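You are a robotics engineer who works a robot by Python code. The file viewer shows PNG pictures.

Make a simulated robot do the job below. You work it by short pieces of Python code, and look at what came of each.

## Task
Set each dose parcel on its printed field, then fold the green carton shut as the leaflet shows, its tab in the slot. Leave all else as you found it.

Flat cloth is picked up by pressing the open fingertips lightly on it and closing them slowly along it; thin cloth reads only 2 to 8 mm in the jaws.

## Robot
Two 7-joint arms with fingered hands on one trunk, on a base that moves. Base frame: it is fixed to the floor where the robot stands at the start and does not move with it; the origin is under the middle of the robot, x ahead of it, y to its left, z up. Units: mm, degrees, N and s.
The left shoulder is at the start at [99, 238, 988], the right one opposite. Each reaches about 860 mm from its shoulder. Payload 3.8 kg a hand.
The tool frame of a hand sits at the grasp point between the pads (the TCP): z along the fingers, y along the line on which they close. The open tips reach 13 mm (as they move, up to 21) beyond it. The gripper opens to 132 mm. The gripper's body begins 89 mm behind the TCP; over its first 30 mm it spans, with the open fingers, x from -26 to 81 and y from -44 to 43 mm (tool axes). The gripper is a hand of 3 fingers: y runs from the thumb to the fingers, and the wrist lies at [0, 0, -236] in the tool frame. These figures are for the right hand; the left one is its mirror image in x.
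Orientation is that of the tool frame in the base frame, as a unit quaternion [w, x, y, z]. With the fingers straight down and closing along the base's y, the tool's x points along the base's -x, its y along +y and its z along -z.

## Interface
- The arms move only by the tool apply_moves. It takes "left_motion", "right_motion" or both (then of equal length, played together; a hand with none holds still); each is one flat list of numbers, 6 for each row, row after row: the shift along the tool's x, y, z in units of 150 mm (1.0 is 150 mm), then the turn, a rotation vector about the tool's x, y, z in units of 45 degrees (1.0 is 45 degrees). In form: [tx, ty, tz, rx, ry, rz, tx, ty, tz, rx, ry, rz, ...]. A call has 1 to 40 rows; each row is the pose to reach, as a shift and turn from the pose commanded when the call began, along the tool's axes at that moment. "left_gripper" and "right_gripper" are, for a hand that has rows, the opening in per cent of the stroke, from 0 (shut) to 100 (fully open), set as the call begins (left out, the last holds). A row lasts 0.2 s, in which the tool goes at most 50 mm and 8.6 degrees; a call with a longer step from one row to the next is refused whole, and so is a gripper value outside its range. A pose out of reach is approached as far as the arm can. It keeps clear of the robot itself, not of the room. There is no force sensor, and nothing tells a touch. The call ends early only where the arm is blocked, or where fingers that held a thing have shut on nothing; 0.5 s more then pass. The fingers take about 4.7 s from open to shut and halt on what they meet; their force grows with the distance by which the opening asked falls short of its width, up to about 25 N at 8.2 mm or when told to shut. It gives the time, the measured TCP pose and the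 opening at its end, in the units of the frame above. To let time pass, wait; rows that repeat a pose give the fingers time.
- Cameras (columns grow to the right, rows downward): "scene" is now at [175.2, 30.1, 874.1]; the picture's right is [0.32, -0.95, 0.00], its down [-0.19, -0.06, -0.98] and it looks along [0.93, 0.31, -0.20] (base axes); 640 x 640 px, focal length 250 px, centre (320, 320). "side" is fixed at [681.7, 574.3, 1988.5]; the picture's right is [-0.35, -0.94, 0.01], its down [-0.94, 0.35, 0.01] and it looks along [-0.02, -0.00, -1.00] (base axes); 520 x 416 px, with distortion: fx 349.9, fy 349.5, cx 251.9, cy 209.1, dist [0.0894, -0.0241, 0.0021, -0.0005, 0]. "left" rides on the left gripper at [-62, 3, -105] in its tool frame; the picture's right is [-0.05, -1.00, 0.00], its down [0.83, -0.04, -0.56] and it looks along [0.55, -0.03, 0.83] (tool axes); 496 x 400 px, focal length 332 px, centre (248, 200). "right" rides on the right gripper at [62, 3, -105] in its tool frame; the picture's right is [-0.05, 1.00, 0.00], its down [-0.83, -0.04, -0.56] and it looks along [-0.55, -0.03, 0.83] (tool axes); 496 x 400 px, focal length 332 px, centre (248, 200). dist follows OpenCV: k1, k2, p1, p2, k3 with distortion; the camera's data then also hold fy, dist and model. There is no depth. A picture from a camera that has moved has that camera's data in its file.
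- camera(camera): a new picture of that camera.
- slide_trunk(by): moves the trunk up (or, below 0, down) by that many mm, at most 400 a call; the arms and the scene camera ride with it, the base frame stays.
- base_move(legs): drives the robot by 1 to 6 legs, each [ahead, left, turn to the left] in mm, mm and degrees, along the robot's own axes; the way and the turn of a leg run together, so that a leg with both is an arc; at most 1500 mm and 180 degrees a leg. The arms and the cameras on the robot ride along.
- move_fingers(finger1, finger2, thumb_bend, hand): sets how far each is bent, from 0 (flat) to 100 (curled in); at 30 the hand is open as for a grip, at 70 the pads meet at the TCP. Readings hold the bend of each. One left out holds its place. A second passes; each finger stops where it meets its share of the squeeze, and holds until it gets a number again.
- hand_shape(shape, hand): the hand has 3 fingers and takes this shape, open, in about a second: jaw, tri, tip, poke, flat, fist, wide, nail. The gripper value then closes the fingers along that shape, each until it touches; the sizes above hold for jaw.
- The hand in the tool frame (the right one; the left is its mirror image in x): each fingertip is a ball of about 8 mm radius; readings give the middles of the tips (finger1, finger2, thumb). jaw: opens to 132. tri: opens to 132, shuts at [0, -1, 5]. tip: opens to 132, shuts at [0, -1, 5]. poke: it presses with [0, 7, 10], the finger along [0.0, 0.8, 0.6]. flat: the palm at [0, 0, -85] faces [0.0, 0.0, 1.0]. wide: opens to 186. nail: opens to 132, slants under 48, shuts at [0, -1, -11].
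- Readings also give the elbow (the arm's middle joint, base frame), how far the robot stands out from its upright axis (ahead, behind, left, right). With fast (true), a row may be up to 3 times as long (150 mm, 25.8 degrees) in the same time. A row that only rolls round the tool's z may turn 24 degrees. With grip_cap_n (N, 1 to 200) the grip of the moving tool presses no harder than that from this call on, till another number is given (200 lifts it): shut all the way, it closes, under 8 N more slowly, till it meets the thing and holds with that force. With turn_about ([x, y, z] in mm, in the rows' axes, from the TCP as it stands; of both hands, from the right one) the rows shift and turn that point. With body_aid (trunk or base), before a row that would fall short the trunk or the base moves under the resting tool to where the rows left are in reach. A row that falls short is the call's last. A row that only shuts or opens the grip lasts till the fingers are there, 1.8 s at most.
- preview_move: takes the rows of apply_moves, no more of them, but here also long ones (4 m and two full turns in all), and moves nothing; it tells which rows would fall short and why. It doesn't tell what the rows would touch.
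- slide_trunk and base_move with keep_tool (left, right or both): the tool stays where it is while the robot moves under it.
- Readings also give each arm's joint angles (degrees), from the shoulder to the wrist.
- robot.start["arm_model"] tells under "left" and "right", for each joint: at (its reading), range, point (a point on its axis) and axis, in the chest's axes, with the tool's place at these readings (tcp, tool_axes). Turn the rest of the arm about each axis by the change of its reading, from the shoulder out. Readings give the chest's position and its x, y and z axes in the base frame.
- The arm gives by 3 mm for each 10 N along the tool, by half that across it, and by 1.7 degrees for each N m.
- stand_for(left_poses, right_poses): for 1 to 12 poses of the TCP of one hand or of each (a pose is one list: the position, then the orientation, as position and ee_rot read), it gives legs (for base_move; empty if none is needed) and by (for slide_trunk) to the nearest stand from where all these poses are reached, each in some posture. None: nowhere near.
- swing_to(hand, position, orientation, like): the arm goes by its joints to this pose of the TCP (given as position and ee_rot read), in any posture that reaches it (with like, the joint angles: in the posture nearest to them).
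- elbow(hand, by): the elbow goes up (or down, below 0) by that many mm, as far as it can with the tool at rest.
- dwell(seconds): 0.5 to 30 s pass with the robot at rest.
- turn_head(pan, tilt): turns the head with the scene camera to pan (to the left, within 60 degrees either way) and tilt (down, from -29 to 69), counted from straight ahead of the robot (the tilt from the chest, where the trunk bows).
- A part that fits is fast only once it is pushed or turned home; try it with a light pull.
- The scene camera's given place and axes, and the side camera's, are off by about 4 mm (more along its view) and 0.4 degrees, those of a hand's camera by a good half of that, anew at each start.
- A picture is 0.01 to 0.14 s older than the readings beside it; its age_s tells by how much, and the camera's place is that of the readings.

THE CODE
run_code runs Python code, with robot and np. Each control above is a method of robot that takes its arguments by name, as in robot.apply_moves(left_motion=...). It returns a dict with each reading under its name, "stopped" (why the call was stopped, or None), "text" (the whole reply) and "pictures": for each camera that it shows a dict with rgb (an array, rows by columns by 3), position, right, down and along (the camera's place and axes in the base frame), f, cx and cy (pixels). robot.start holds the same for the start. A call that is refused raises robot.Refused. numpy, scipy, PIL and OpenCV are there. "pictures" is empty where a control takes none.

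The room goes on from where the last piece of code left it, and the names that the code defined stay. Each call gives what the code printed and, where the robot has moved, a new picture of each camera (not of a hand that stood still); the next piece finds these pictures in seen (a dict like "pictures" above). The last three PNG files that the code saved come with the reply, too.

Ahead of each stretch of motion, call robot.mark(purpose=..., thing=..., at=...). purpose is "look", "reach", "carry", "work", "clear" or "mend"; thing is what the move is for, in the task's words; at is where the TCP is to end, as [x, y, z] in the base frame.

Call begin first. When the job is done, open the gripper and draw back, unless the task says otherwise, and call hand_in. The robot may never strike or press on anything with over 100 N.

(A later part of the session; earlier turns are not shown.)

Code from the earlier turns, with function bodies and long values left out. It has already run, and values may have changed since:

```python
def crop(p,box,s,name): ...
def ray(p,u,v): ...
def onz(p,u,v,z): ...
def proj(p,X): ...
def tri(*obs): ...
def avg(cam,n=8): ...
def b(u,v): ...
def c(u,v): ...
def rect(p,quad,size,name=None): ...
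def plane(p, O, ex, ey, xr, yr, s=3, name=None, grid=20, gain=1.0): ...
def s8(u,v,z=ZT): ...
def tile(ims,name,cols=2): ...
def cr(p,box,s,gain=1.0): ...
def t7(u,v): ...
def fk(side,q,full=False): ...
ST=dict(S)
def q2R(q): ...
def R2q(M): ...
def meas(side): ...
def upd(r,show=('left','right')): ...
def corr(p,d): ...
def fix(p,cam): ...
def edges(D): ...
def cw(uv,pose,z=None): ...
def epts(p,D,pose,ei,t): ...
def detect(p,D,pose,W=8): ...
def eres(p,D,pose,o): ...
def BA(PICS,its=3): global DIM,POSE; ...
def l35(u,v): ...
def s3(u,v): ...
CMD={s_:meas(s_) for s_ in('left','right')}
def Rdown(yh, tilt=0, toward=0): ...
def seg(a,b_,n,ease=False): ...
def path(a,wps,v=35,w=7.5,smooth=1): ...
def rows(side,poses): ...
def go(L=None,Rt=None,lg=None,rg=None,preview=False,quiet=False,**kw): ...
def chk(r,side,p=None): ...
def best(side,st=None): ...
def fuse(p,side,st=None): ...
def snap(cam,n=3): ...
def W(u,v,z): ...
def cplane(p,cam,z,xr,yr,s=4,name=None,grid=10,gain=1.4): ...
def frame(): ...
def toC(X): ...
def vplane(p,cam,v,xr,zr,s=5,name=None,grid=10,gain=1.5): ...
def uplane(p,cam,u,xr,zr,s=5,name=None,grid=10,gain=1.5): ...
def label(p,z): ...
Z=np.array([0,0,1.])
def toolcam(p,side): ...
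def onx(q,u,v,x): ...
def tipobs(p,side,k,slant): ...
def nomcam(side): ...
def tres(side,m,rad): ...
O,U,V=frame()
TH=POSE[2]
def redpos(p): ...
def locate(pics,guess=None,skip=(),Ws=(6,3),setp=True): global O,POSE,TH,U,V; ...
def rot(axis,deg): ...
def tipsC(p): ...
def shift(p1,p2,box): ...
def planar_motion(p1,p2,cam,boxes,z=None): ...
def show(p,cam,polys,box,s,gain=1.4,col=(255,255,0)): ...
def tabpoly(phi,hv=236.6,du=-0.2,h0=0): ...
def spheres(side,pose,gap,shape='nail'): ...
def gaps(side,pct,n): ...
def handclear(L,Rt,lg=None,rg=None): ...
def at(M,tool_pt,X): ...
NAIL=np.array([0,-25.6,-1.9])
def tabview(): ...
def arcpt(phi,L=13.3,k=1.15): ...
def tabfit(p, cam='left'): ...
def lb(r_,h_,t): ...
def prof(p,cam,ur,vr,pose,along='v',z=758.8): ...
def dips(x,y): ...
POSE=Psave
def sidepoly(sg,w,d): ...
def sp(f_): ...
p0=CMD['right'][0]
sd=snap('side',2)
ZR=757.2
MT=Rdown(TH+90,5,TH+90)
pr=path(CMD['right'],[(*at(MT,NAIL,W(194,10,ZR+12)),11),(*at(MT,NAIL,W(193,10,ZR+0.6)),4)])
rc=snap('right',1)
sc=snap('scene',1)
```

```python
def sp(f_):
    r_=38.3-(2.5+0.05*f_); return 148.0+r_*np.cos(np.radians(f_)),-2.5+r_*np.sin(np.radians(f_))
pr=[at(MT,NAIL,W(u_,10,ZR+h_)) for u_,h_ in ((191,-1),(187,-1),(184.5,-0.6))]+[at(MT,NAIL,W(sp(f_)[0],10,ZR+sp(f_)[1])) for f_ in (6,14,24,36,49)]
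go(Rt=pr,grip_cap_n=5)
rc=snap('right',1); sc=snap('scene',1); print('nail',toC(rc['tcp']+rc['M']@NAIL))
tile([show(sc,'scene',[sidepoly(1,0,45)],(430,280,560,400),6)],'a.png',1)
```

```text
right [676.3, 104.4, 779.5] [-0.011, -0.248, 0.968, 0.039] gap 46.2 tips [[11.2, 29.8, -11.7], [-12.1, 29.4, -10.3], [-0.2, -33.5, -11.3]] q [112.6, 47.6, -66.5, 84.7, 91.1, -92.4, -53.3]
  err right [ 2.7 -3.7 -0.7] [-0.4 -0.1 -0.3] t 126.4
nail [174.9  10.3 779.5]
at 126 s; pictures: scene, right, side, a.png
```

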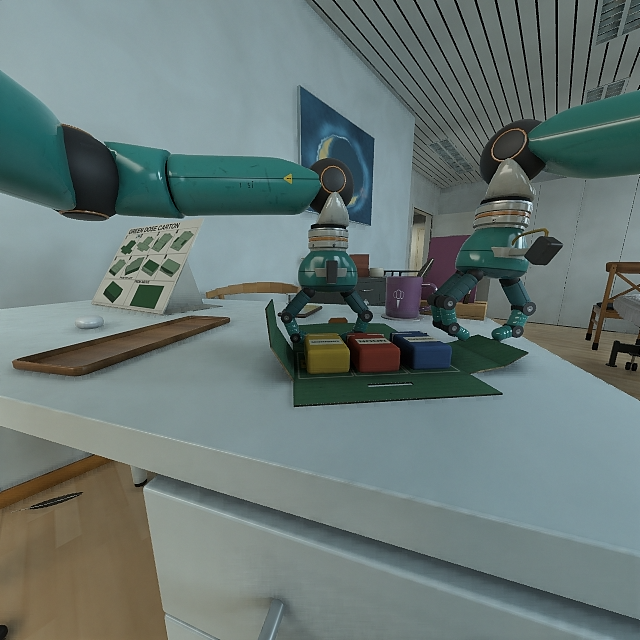

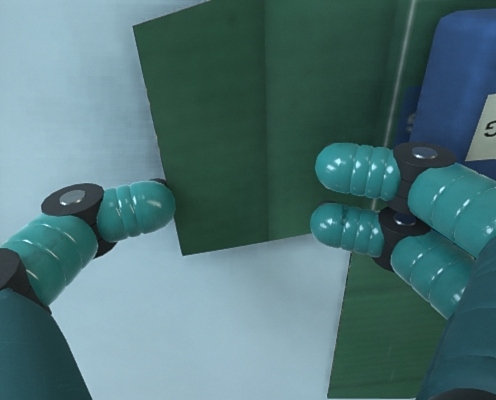

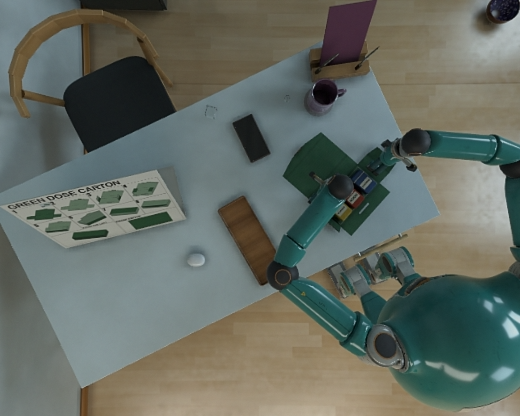

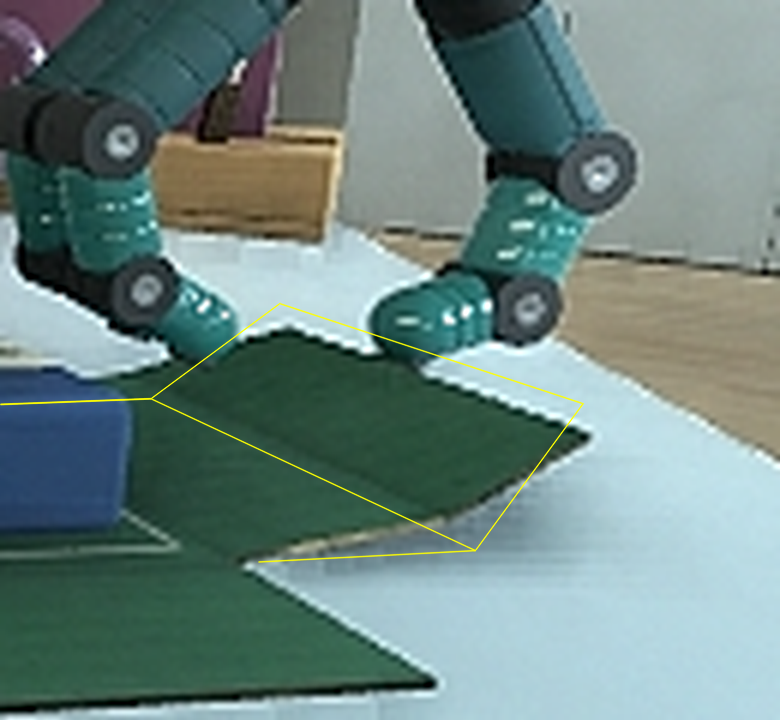

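```python
sd=snap('side',2); locate([('side',sd),('scene',sc)],POSE+np.r_[-6*U[:2],0,0,0],skip=range(4,14))
MT=Rdown(TH+90,5,TH+90); pL,M0=CMD['left']; print(toC(CMD['right'][0]+MT@NAIL))
vv=toC(CMD['right'][0]+MT@NAIL)[1]
go(L=seg(CMD['left'],(pL-7.5*Z,M0),3),Rt=[at(MT,NAIL,W(u_,vv,z_)) for u_,z_ in ((182,774),(187,765),(190,758),(190,755),(190,753.3))],grip_cap_n=200)
rcP=rc; rc=snap('right',1); lc=snap('left',1); sc=snap('scene',1); print('nail',toC(rc['tcp']+rc['M']@NAIL),toC(lc['tcp']))
tile([cplane(rc,'right',POSE[3]-1,(125,215),(-35,55),7,grid=5),show(sc,'scene',[],(470,320,560,400),7)],'a.png')
```

```text
pose [591.97, 235.17, 28.61] n [136, 85] rms 0.15
[176.3  10.9 779.9]
left [641.2, 313.9, 754.8] [0.001, -0.251, 0.968, 0.001] gap 44.8 tips [[-12.4, 31.1, -13.0], [12.1, 31.5, -13.2], [0.1, -29.2, -13.5]] q [106.4, 58.6, -66.0, 97.4, -93.0, 92.1, -1.7]
right [679.8, 95.8, 755.7] [-0.009, -0.247, 0.968, 0.041] gap 42.2 tips [[11.2, 29.8, -11.7], [-12.1, 29.4, -10.3], [0.4, -28.5, -12.7]] q [110.0, 48.0, -67.0, 84.3, 89.4, -90.2, -54.6]
  err left [ 2.  -0.9  9.8] [ 0.1 -0.1 -0.5] t 127.9
  err right [-0.4 -0.3  2.1] [-0.1 -0.2  0. ] t 127.9
nail [189.8  10.5 755.3] [-46.4  80.7 755.1]
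at 128 s; pictures: scene, right, side, a.png
```

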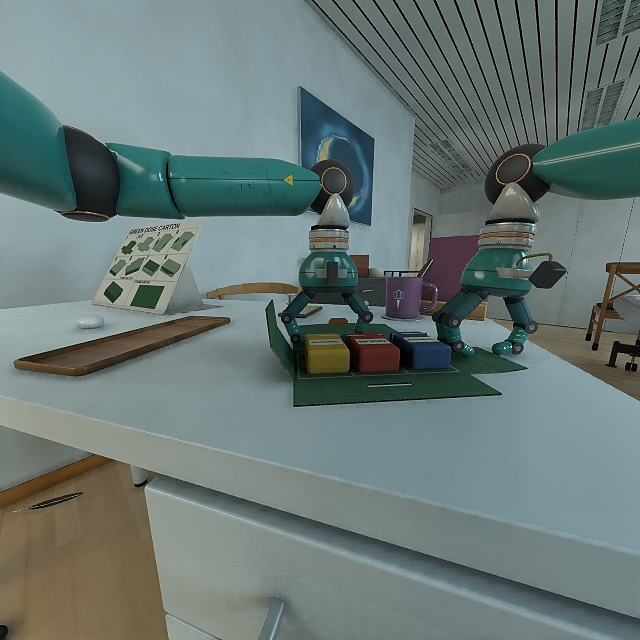

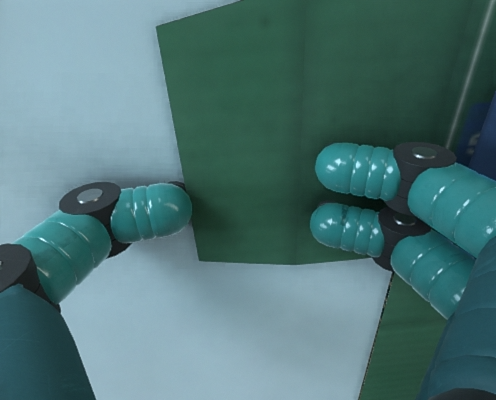

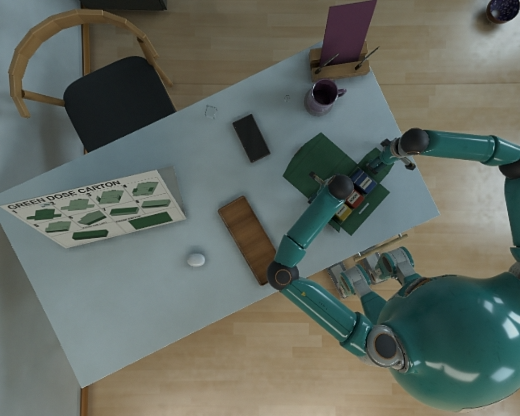

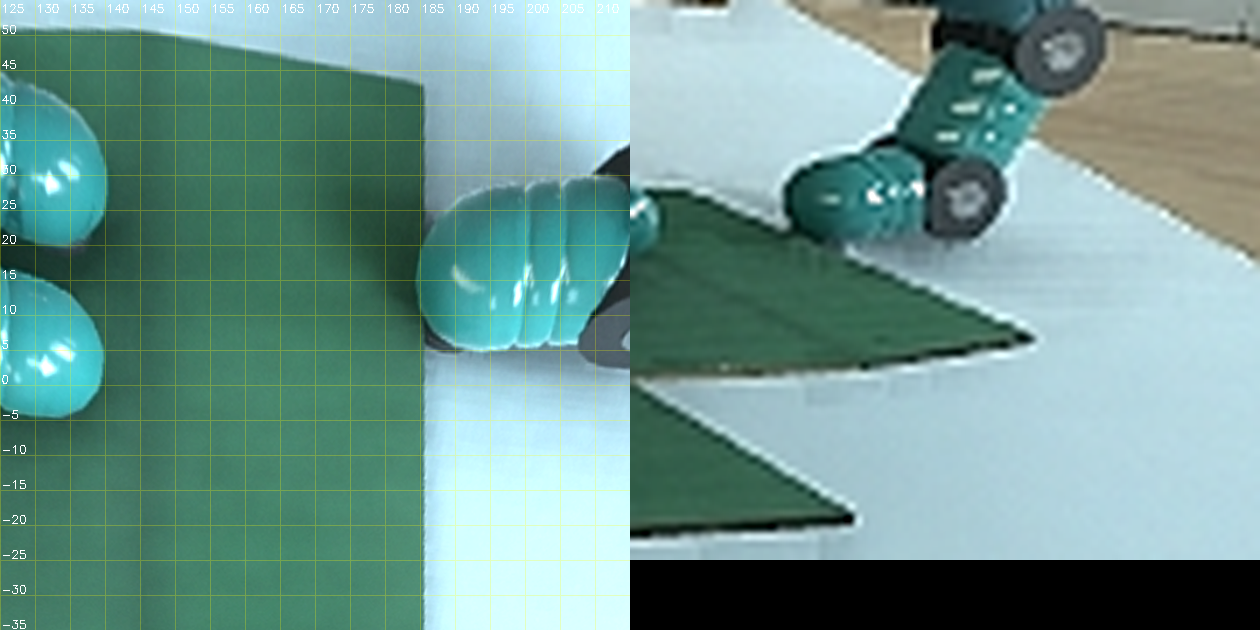

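```python
ZR=755.8
robot.mark(purpose='work',thing='carton right side wall',at=list(W(70,10,797)))
pr=[at(MT,NAIL,W(u_,vv,z_)) for u_,z_ in ((186,753.3),(182.5,754.5))]+[at(MT,NAIL,W(149.2+arcpt(f_,38.3,1.1)[0],vv,ZR+arcpt(f_,38.3,1.1)[1])) for f_ in (1,12,26,40,50)]
go(Rt=pr)
rc=snap('right',1); sc=snap('scene',1); print('nail',toC(rc['tcp']+rc['M']@NAIL))
tile([show(sc,'scene',[sidepoly(1,0,45)],(430,280,560,400),6)],'a.png',1)
```

```text
right [672.7, 109.3, 784.9] [-0.009, -0.245, 0.969, 0.04] gap 42.4 tips [[11.2, 29.8, -11.7], [-12.1, 29.4, -10.3], [0.6, -31.3, -12.3]] q [112.6, 47.1, -65.6, 85.0, 90.8, -93.2, -52.0]
  err right [ 1.2 -2.8  1.5] [-0.2 -0.3 -0.2] t 129.8
nail [175.1  10.3 785.4]
at 130 s; pictures: scene, right, side, a.png
```

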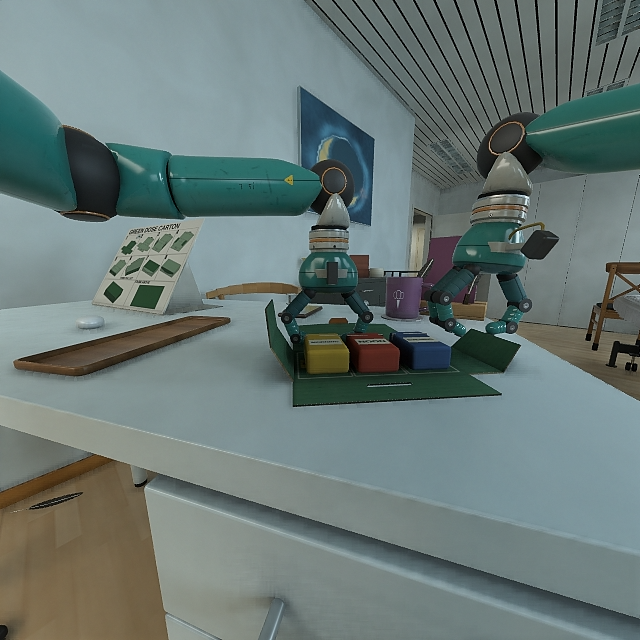

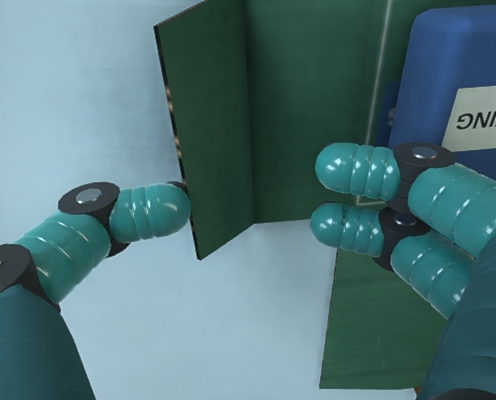

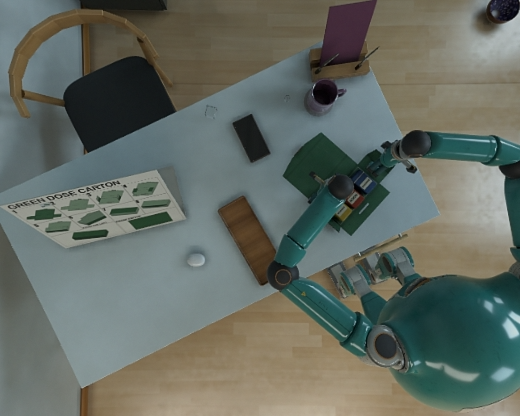

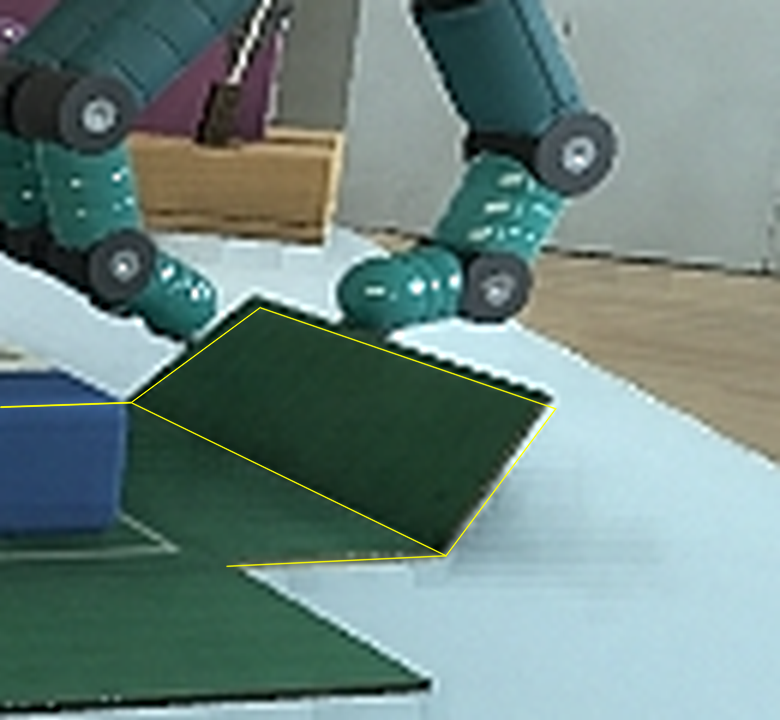

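```python
TB=np.array([0,-31,-11.6]); ZTR=755.3
def rb(r_,h_,t,v_=0): return at(Rdown(TH+90,t,TH+90),TB,W(101.5+r_,v_,ZTR+h_))
go(Rt=[at(MT,NAIL,W(u_,vv,ZR+h_)) for u_,h_ in ((178,33),(190,31))]+[rb(98,24,7,6),rb(93,12,8,3)])
rc=snap('right',1); sc=snap('scene',1); print('ball',toC(rc['tcp']+rc['M']@TB))
tile([show(sc,'scene',[sidepoly(1,0,24)],(430,280,560,400),6)],'a.png',1)
```

```text
right [672.3, 93.5, 759.1] [-0.016, -0.247, 0.967, 0.064] gap 42.0 tips [[11.2, 29.8, -11.7], [-12.1, 29.4, -10.3], [0.1, -31.0, -11.6]] q [108.8, 49.7, -65.7, 86.2, 91.5, -89.3, -54.9]
  err right [ 0.  -0.7 -1. ] [-0.4 -0.2  0. ] t 132.2
ball [194.7   2.9 767.3]
at 132 s; pictures: scene, right, side, a.png
```

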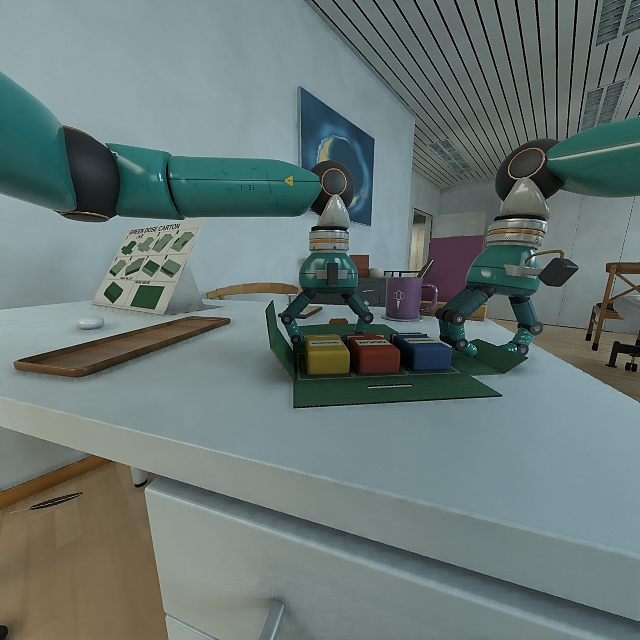

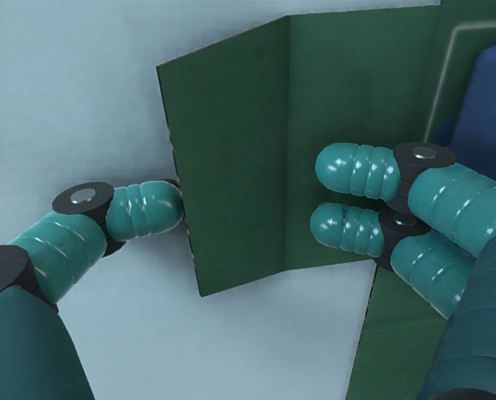

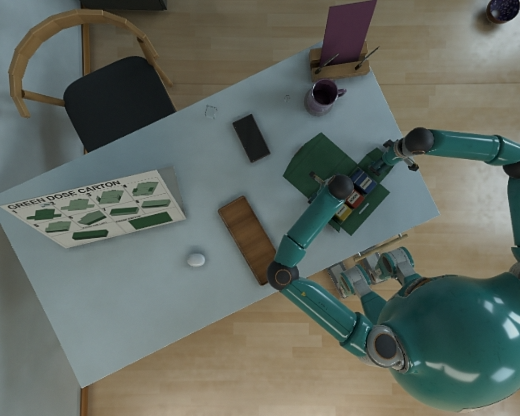

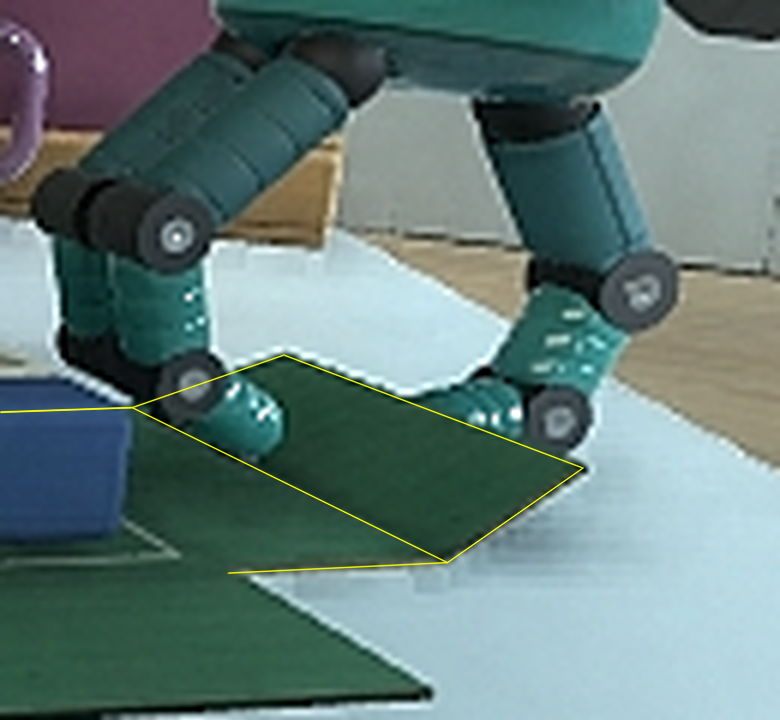

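```python
pr=[rb(*a) for a in ((85,13,14),(76,15.5,20),(65,21,25),(53,27,25),(40,33,25),(26,38,25),(14,40,25),(4,40,25),(-3,39.5,25))]
handclear(None,pr)
go(Rt=pr)
rc=snap('right',1); sc=snap('scene',1); print('ball',toC(rc['tcp']+rc['M']@TB),ST['chest position'])
tile([show(sc,'scene',[sidepoly(1,110,24)],(370,270,520,400),5),vplane(sc,'scene',-48,(20,150),(-10,110),5)],'a.png')
```

```text
0:100(thpT/f2m) z-11,1 1:96(thpT/f2mT) z-11,2 2:93(thpT/f2mT) z-11,6 3:85(thpT/f2mT) z-11,12 4:79(thpT/f2mT) z-11,18 5:73(thpT/f2mT) z-11,23 6:66(palm/f2pT) z-11,25 7:59(palm/f2pT) z-11,25 8:54(palm/f2pT) z-11,24
right [624.5, 176.4, 797.0] [-0.052, -0.242, 0.946, 0.209] gap 42.3 tips [[11.2, 29.8, -11.7], [-12.1, 29.4, -10.3], [0.8, -30.5, -11.6]] q [107.2, 46.2, -59.1, 88.2, 101.8, -83.7, -50.6]
  err right [ 1.2 -1.3 -0.4] [-0.  -0.2  0.1] t 134.3
ball [ 99.    0.6 794. ] [157.7, 141.9, 997.7]
at 134 s; pictures: scene, right, side, a.png
```

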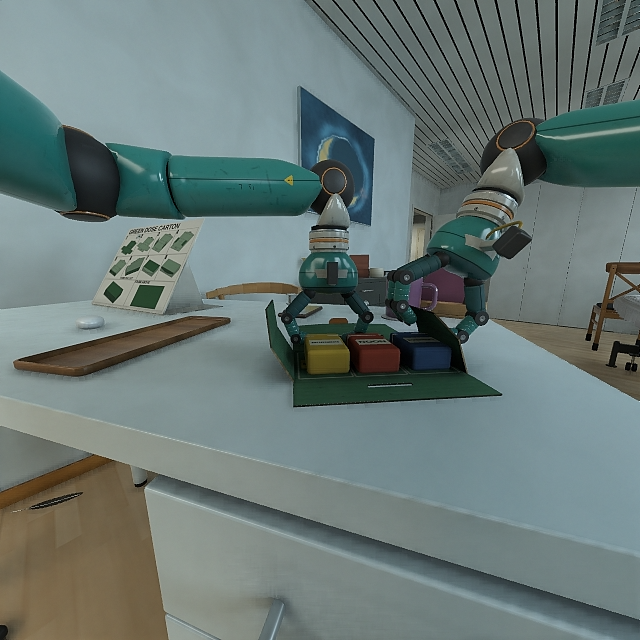

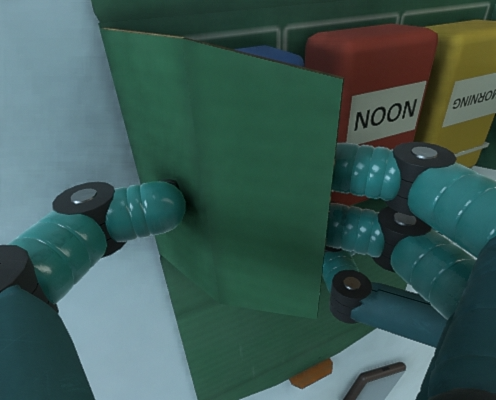

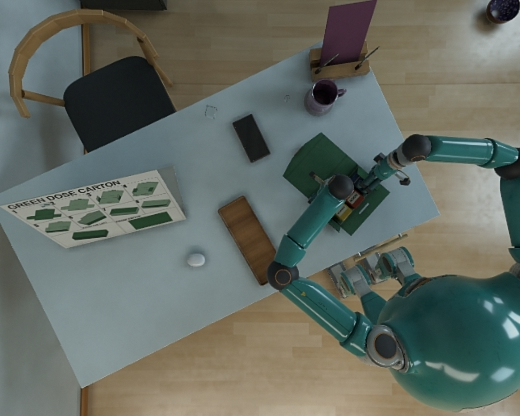

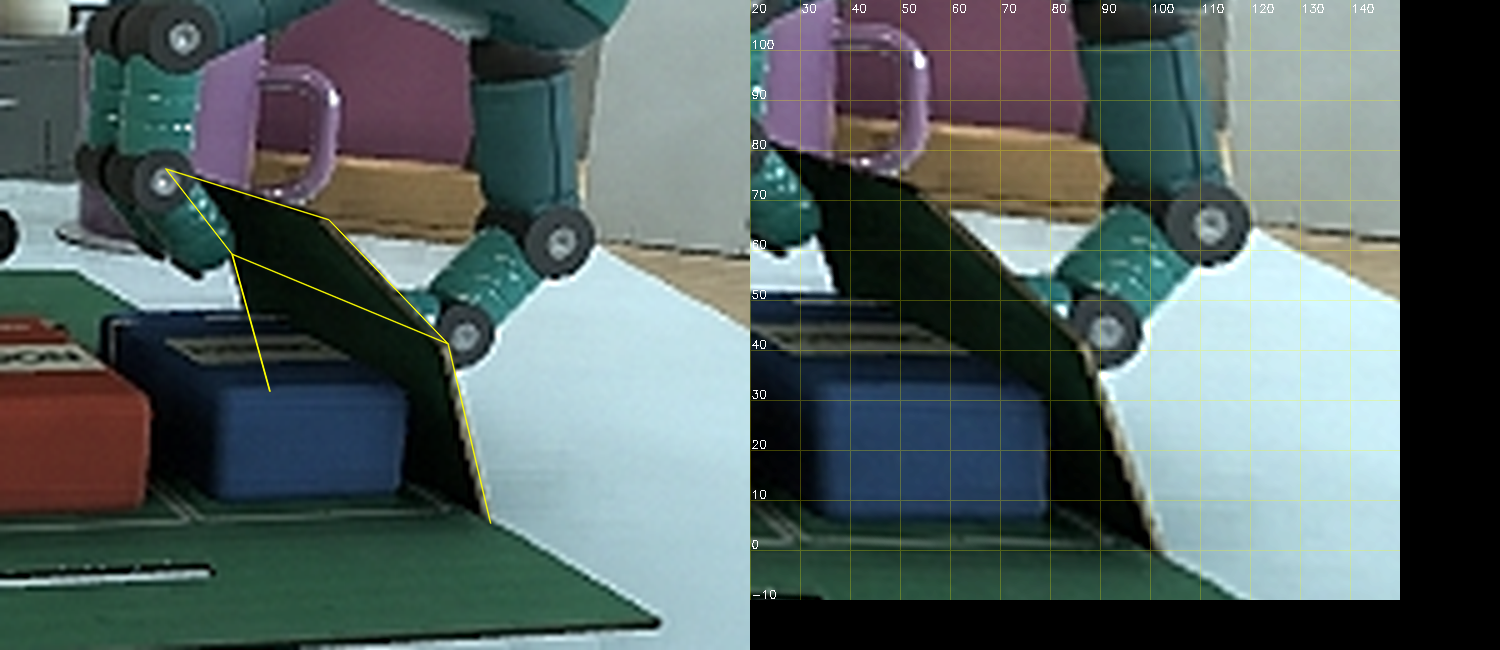

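```python
def onflap(w,d,s,off=0.85):
    w=np.radians(w); a=w+np.radians(d)
    return np.array([0,0.85])+47*np.array([np.cos(w),np.sin(w)])+s*np.array([np.cos(a),np.sin(a)])+off*np.array([np.sin(a),-np.cos(a)])
def rn(rh,t,v_=0): return at(Rdown(TH+90,t,TH+90),NAIL,W(101.5+rh[0],v_,ZR+0.7+rh[1]))
print('nail now',toC(CMD['right'][0]+CMD['right'][1]@NAIL)-[101.5,0,ZR])
pr=[rn((6,38),24),rn((22,49),21),rn((29,64),18),rn(onflap(66,28,28),16)]+[rn(onflap(w,d,28),t) for w,d,t in ((80,35,15),(92,45,14),(98,60,12),(98,77,9),(94,92,6),(89,103,3),(85,110,2))]
handclear(None,pr)
robot.mark(purpose='work',thing='carton right dust flap',at=list(pr[-1][0]))
```

```text
nail now [-12.    0.   32.5]
0:66(palm/f2pT) z-11,31 1:76(palm/f2pT) z-11,43 2:80(palm/f2pT) z-11,60 3:70(palm/f2m) z-11,69 4:54(palm/f2m) z-11,70 5:42(palm/f2pT) z-11,65 6:34(palm/f2pT) z-11,56 7:32(palm/f2pT) z-11,48 8:32(palm/f2pT) z-11,44 9:32(palm/f2pT) z-11,41 10:33(palm/f2pT) z-11,40
at 134 s; pictures: none, as the robot has not moved
```

```python
go(Rt=pr)
rc=snap('right',1); sc=snap('scene',1); print('nail',toC(rc['tcp']+rc['M']@NAIL)-[101.5,0,ZR])
tile([show(sc,'scene',[sidepoly(1,85,110)],(370,270,520,400),5),vplane(sc,'scene',-48,(20,150),(-10,110),5)],'a.png')
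```

```text
right [617.4, 189.2, 795.5] [-0.003, -0.247, 0.969, 0.016] gap 42.6 tips [[11.2, 29.8, -11.7], [-12.1, 29.4, -10.3], [0.1, -31.8, -11.5]] q [118.8, 37.4, -69.6, 88.6, 91.3, -93.6, -37.8]
  err right [ 0.2  0.3 -1.2] [-0.1 -0.2 -0. ] t 136.7
nail [-23.5  -0.1  40.9]
at 137 s; pictures: scene, right, side, a.png
```

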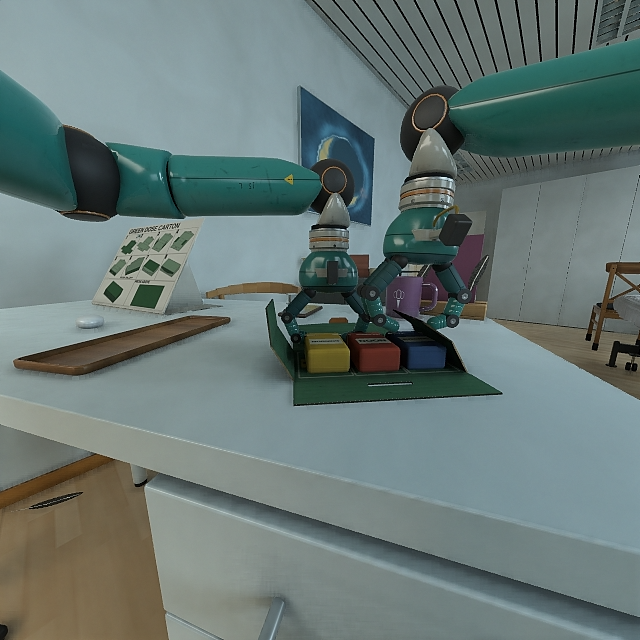

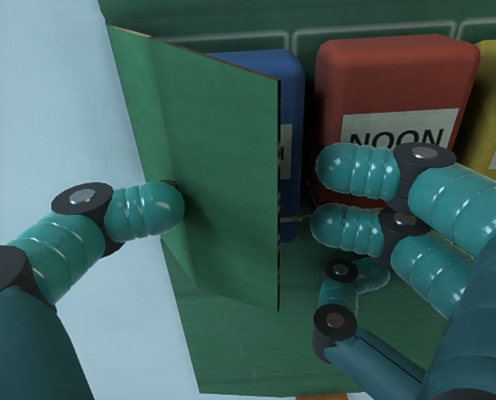

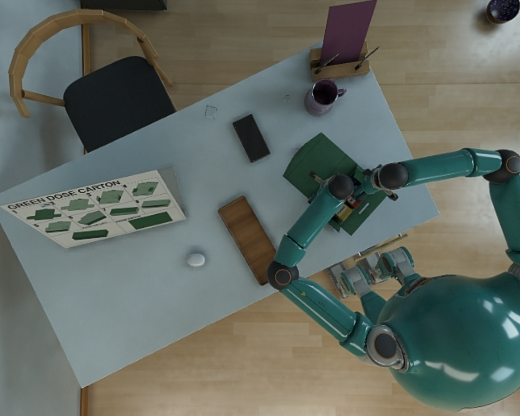

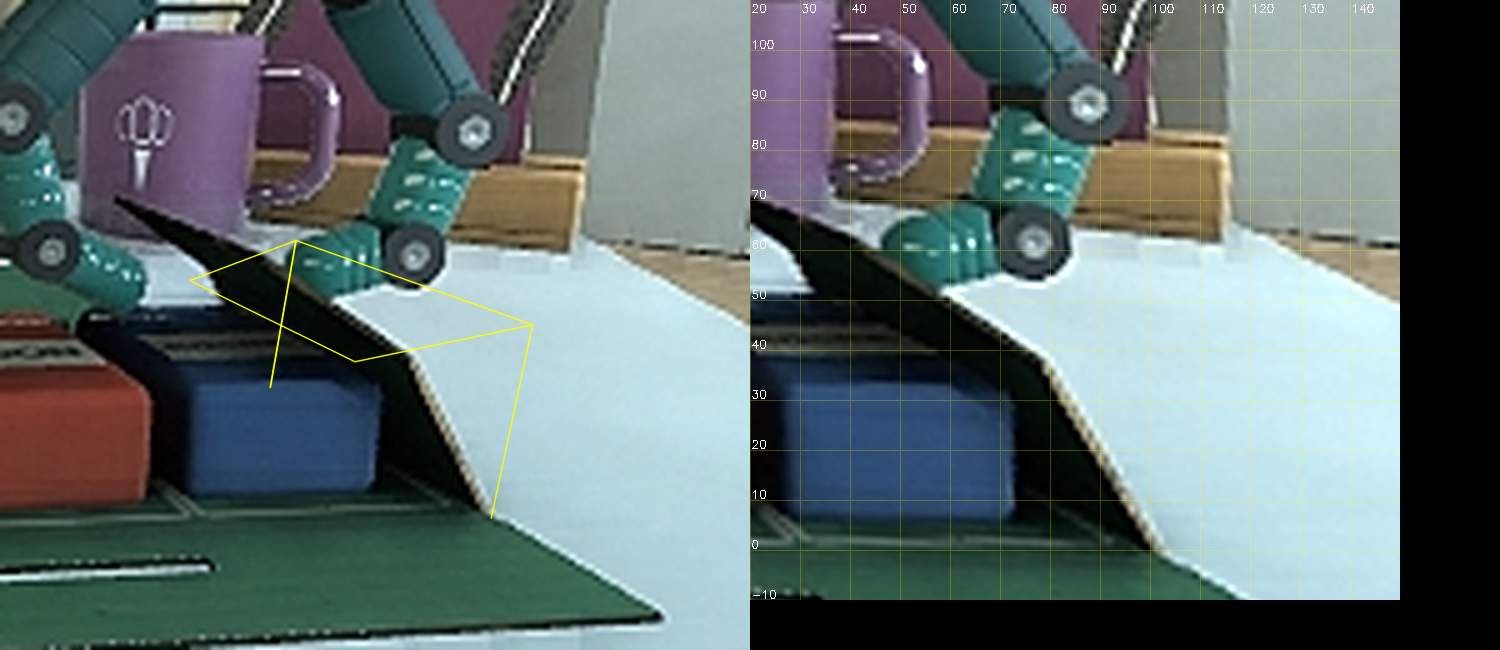

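```python
TO_=np.array([0,-74.7,4.0]); FO_=np.array([0,74.3,5.0]); MV=Rdown(TH+90)
def ro(rh,v_=-15,M=None): return at(MV if M is None else M,TO_,W(101.5+rh[0],v_,757.0+rh[1]))
robot.mark(purpose='mend',thing='carton right dust flap',at=list(ro(onflap(88,108,20,9.4))[0]))
go(Rt=[rn((-12,46),2,-3),rn((2,54),1,-7),rn((16,64),0,-12)],quiet=True)
pr=seg(CMD['right'],ro(onflap(61,29,35,13)),15)
handclear(None,pr,rg=100)
go(Rt=pr,rg=100)
rc=snap('right',1); sc=snap('scene',2); print('ball',toC(rc['tcp']+rc['M']@TO_)-[101.5,0,757])
def ballpoly(c_,r_=8.5): return [(c_[0]+r_*np.cos(a),c_[1],c_[2]-POSE[3]+r_*np.sin(a)) for a in np.linspace(0,6.29,24)]
tile([show(sc,'scene',[sidepoly(1,61,29),ballpoly(tipsC(rc)[2])],(380,260,530,400),5),vplane(sc,'scene',-46,(20,150),(-10,110),5)],'a.png')
```

```text
err right [ 0.5 -1.9 -1.1] [ 0.  -0.1  0.1] t 137.8
0:61(palm/f2pT) z-11,64 1:61(palm/f2pT) z-11,60 2:63(palm/f2pT) z-11,51 3:62(palm/f2pT) z-11,52 4:61(palm/f2pT) z-11,53 5:59(palm/f2pT) z-11,55 6:58(palm/f2pT) z-11,56 7:57(palm/f2pT) z-11,57 8:56(palm/f2pT) z-11,59 9:55(palm/f2mT) z-11,60 10:53(palm/f2mT) z-11,61 11:52(palm/f2mT) z-11,62 12:51(palm/f2mT) z-11,64 13:49(palm/f2mT) z-11,65 14:49(palm/f2mT) z-11,66
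right [608.9, 172.4, 837.2] [0.001, -0.247, 0.969, 0.0] gap 131.9 tips [[11.8, 73.7, 6.2], [-11.5, 73.9, 4.9], [0.0, -75.0, 4.1]] q [122.1, 40.3, -68.1, 91.9, 94.2, -97.7, -36.0]
  err right [ 0.1 -0.6 -0.8] [ 0.  -0.1 -0. ] t 141.1
ball [ 36.6 -15.1  76.9]
at 141 s; pictures: scene, right, side, a.png
```

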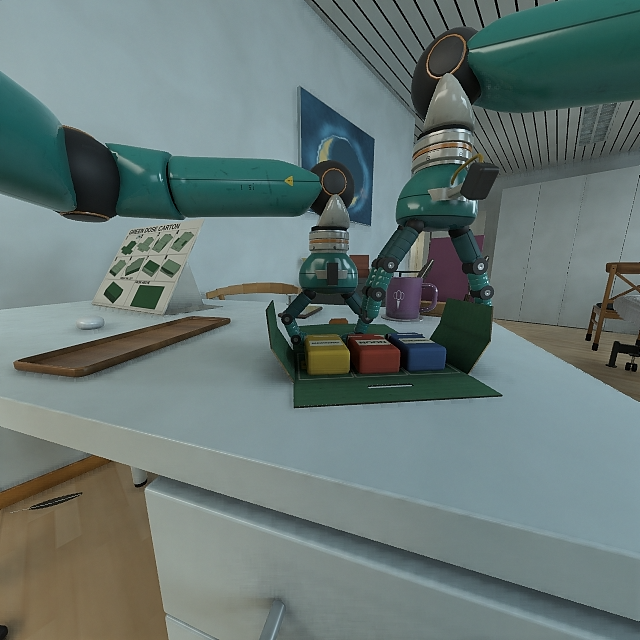

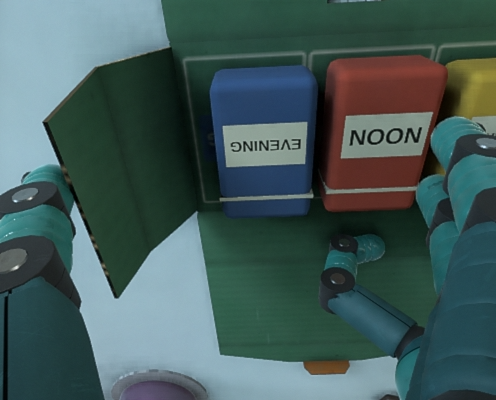

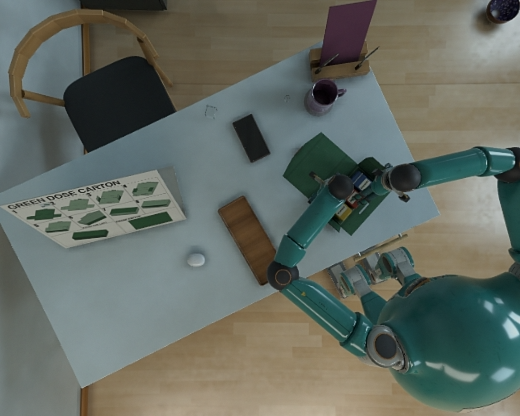

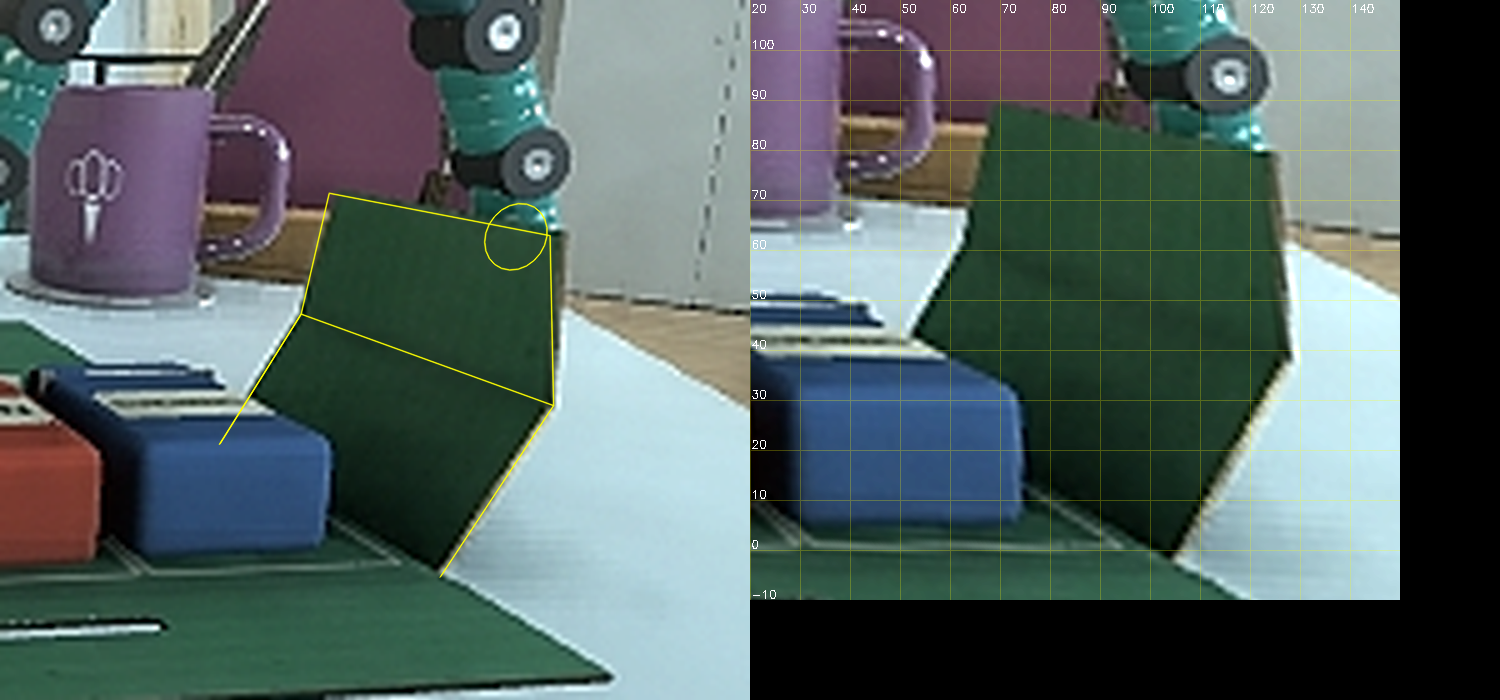

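```python
def roll(w,d,s0=35.5,r_=8.5): return onflap(w,d,s0-r_*np.radians(max(0,w+d-100)),r_+0.85)
STATES=((70,34),(82,41),(91,50),(96,62),(97,76),(94,90),(90,102),(86,110))
pr=[ro(roll(*a)) for a in STATES]; handclear(None,pr)
robot.mark(purpose='work',thing='carton right dust flap',at=list(pr[-1][0]))
go(Rt=pr)
rc=snap('right',1); sc=snap('scene',1); print('ball',toC(rc['tcp']+rc['M']@TO_)-[101.5,0,757],roll(86,110))
tile([show(sc,'scene',[sidepoly(1,86,110),ballpoly(tipsC(rc)[2])],(380,260,530,400),5),vplane(sc,'scene',-46,(20,150),(-10,110),5)],'a.png')
```

```text
0:45(palm/f2mT) z-11,70 1:36(wrist/palm) z-11,69 2:30(wrist/palm) z-11,63 3:29(wrist/palm) z-11,56 4:30(wrist/wrist) z-11,49 5:31(wrist/wrist) z-11,45 6:33(wrist/wrist) z-11,42 7:35(wrist/wrist) z-11,40
right [582.9, 221.2, 810.4] [0.002, -0.247, 0.969, -0.002] gap 130.8 tips [[11.8, 73.7, 6.2], [-11.5, 73.9, 4.9], [0.0, -75.0, 4.1]] q [121.5, 32.1, -69.7, 90.1, 91.3, -95.9, -30.6]
  err right [ 0.7 -0.6 -1.5] [-0.2 -0.3 -0. ] t 143.0
ball [-19.3 -14.3  49.7] [-19.7  50.9]
at 143 s; pictures: scene, right, side, a.png
```

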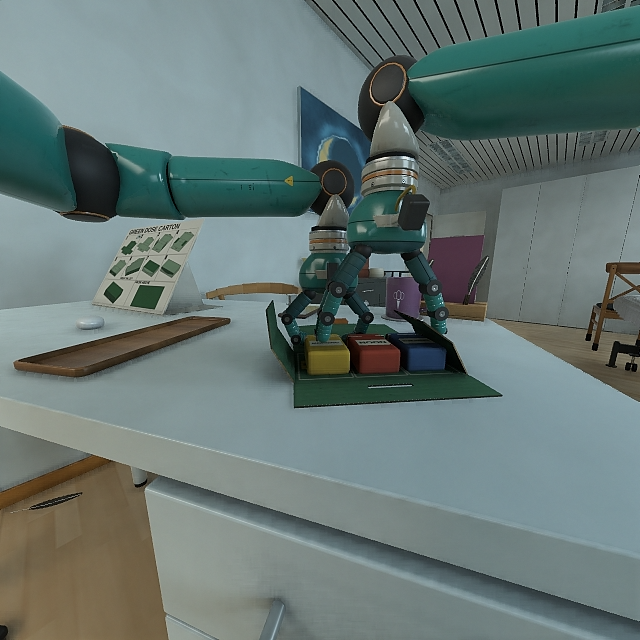

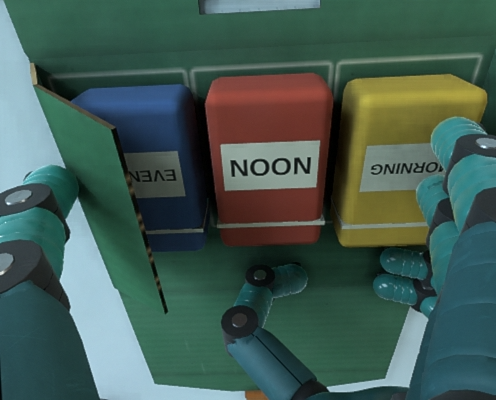

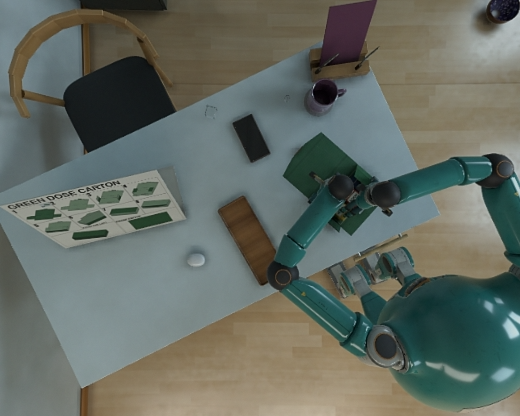

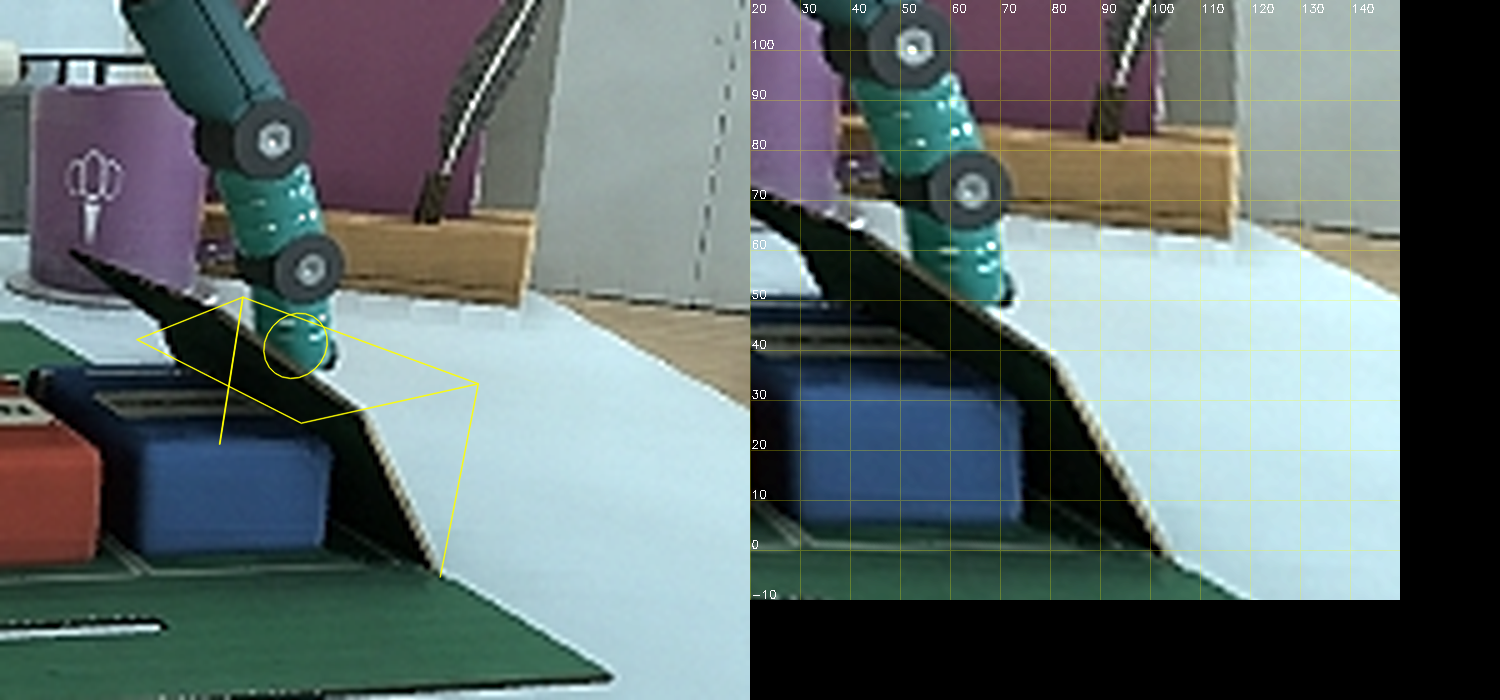

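```python
sd=snap('side'); sc=snap('scene'); pl=snap('left'); pr=snap('right')
tile([cr(sd,(0,0,520,416),2,1.3)],'a.png',1)
tile([cr(sc,(120,200,520,520),2.5,1.4)],'b.png',1)
tile([cr(pl,(0,0,496,400),1.5,1.4),cr(pr,(0,0,496,400),1.5,1.4)],'c.png',2)
```

```text
at 143 s; pictures: a.png, b.png, c.png
```

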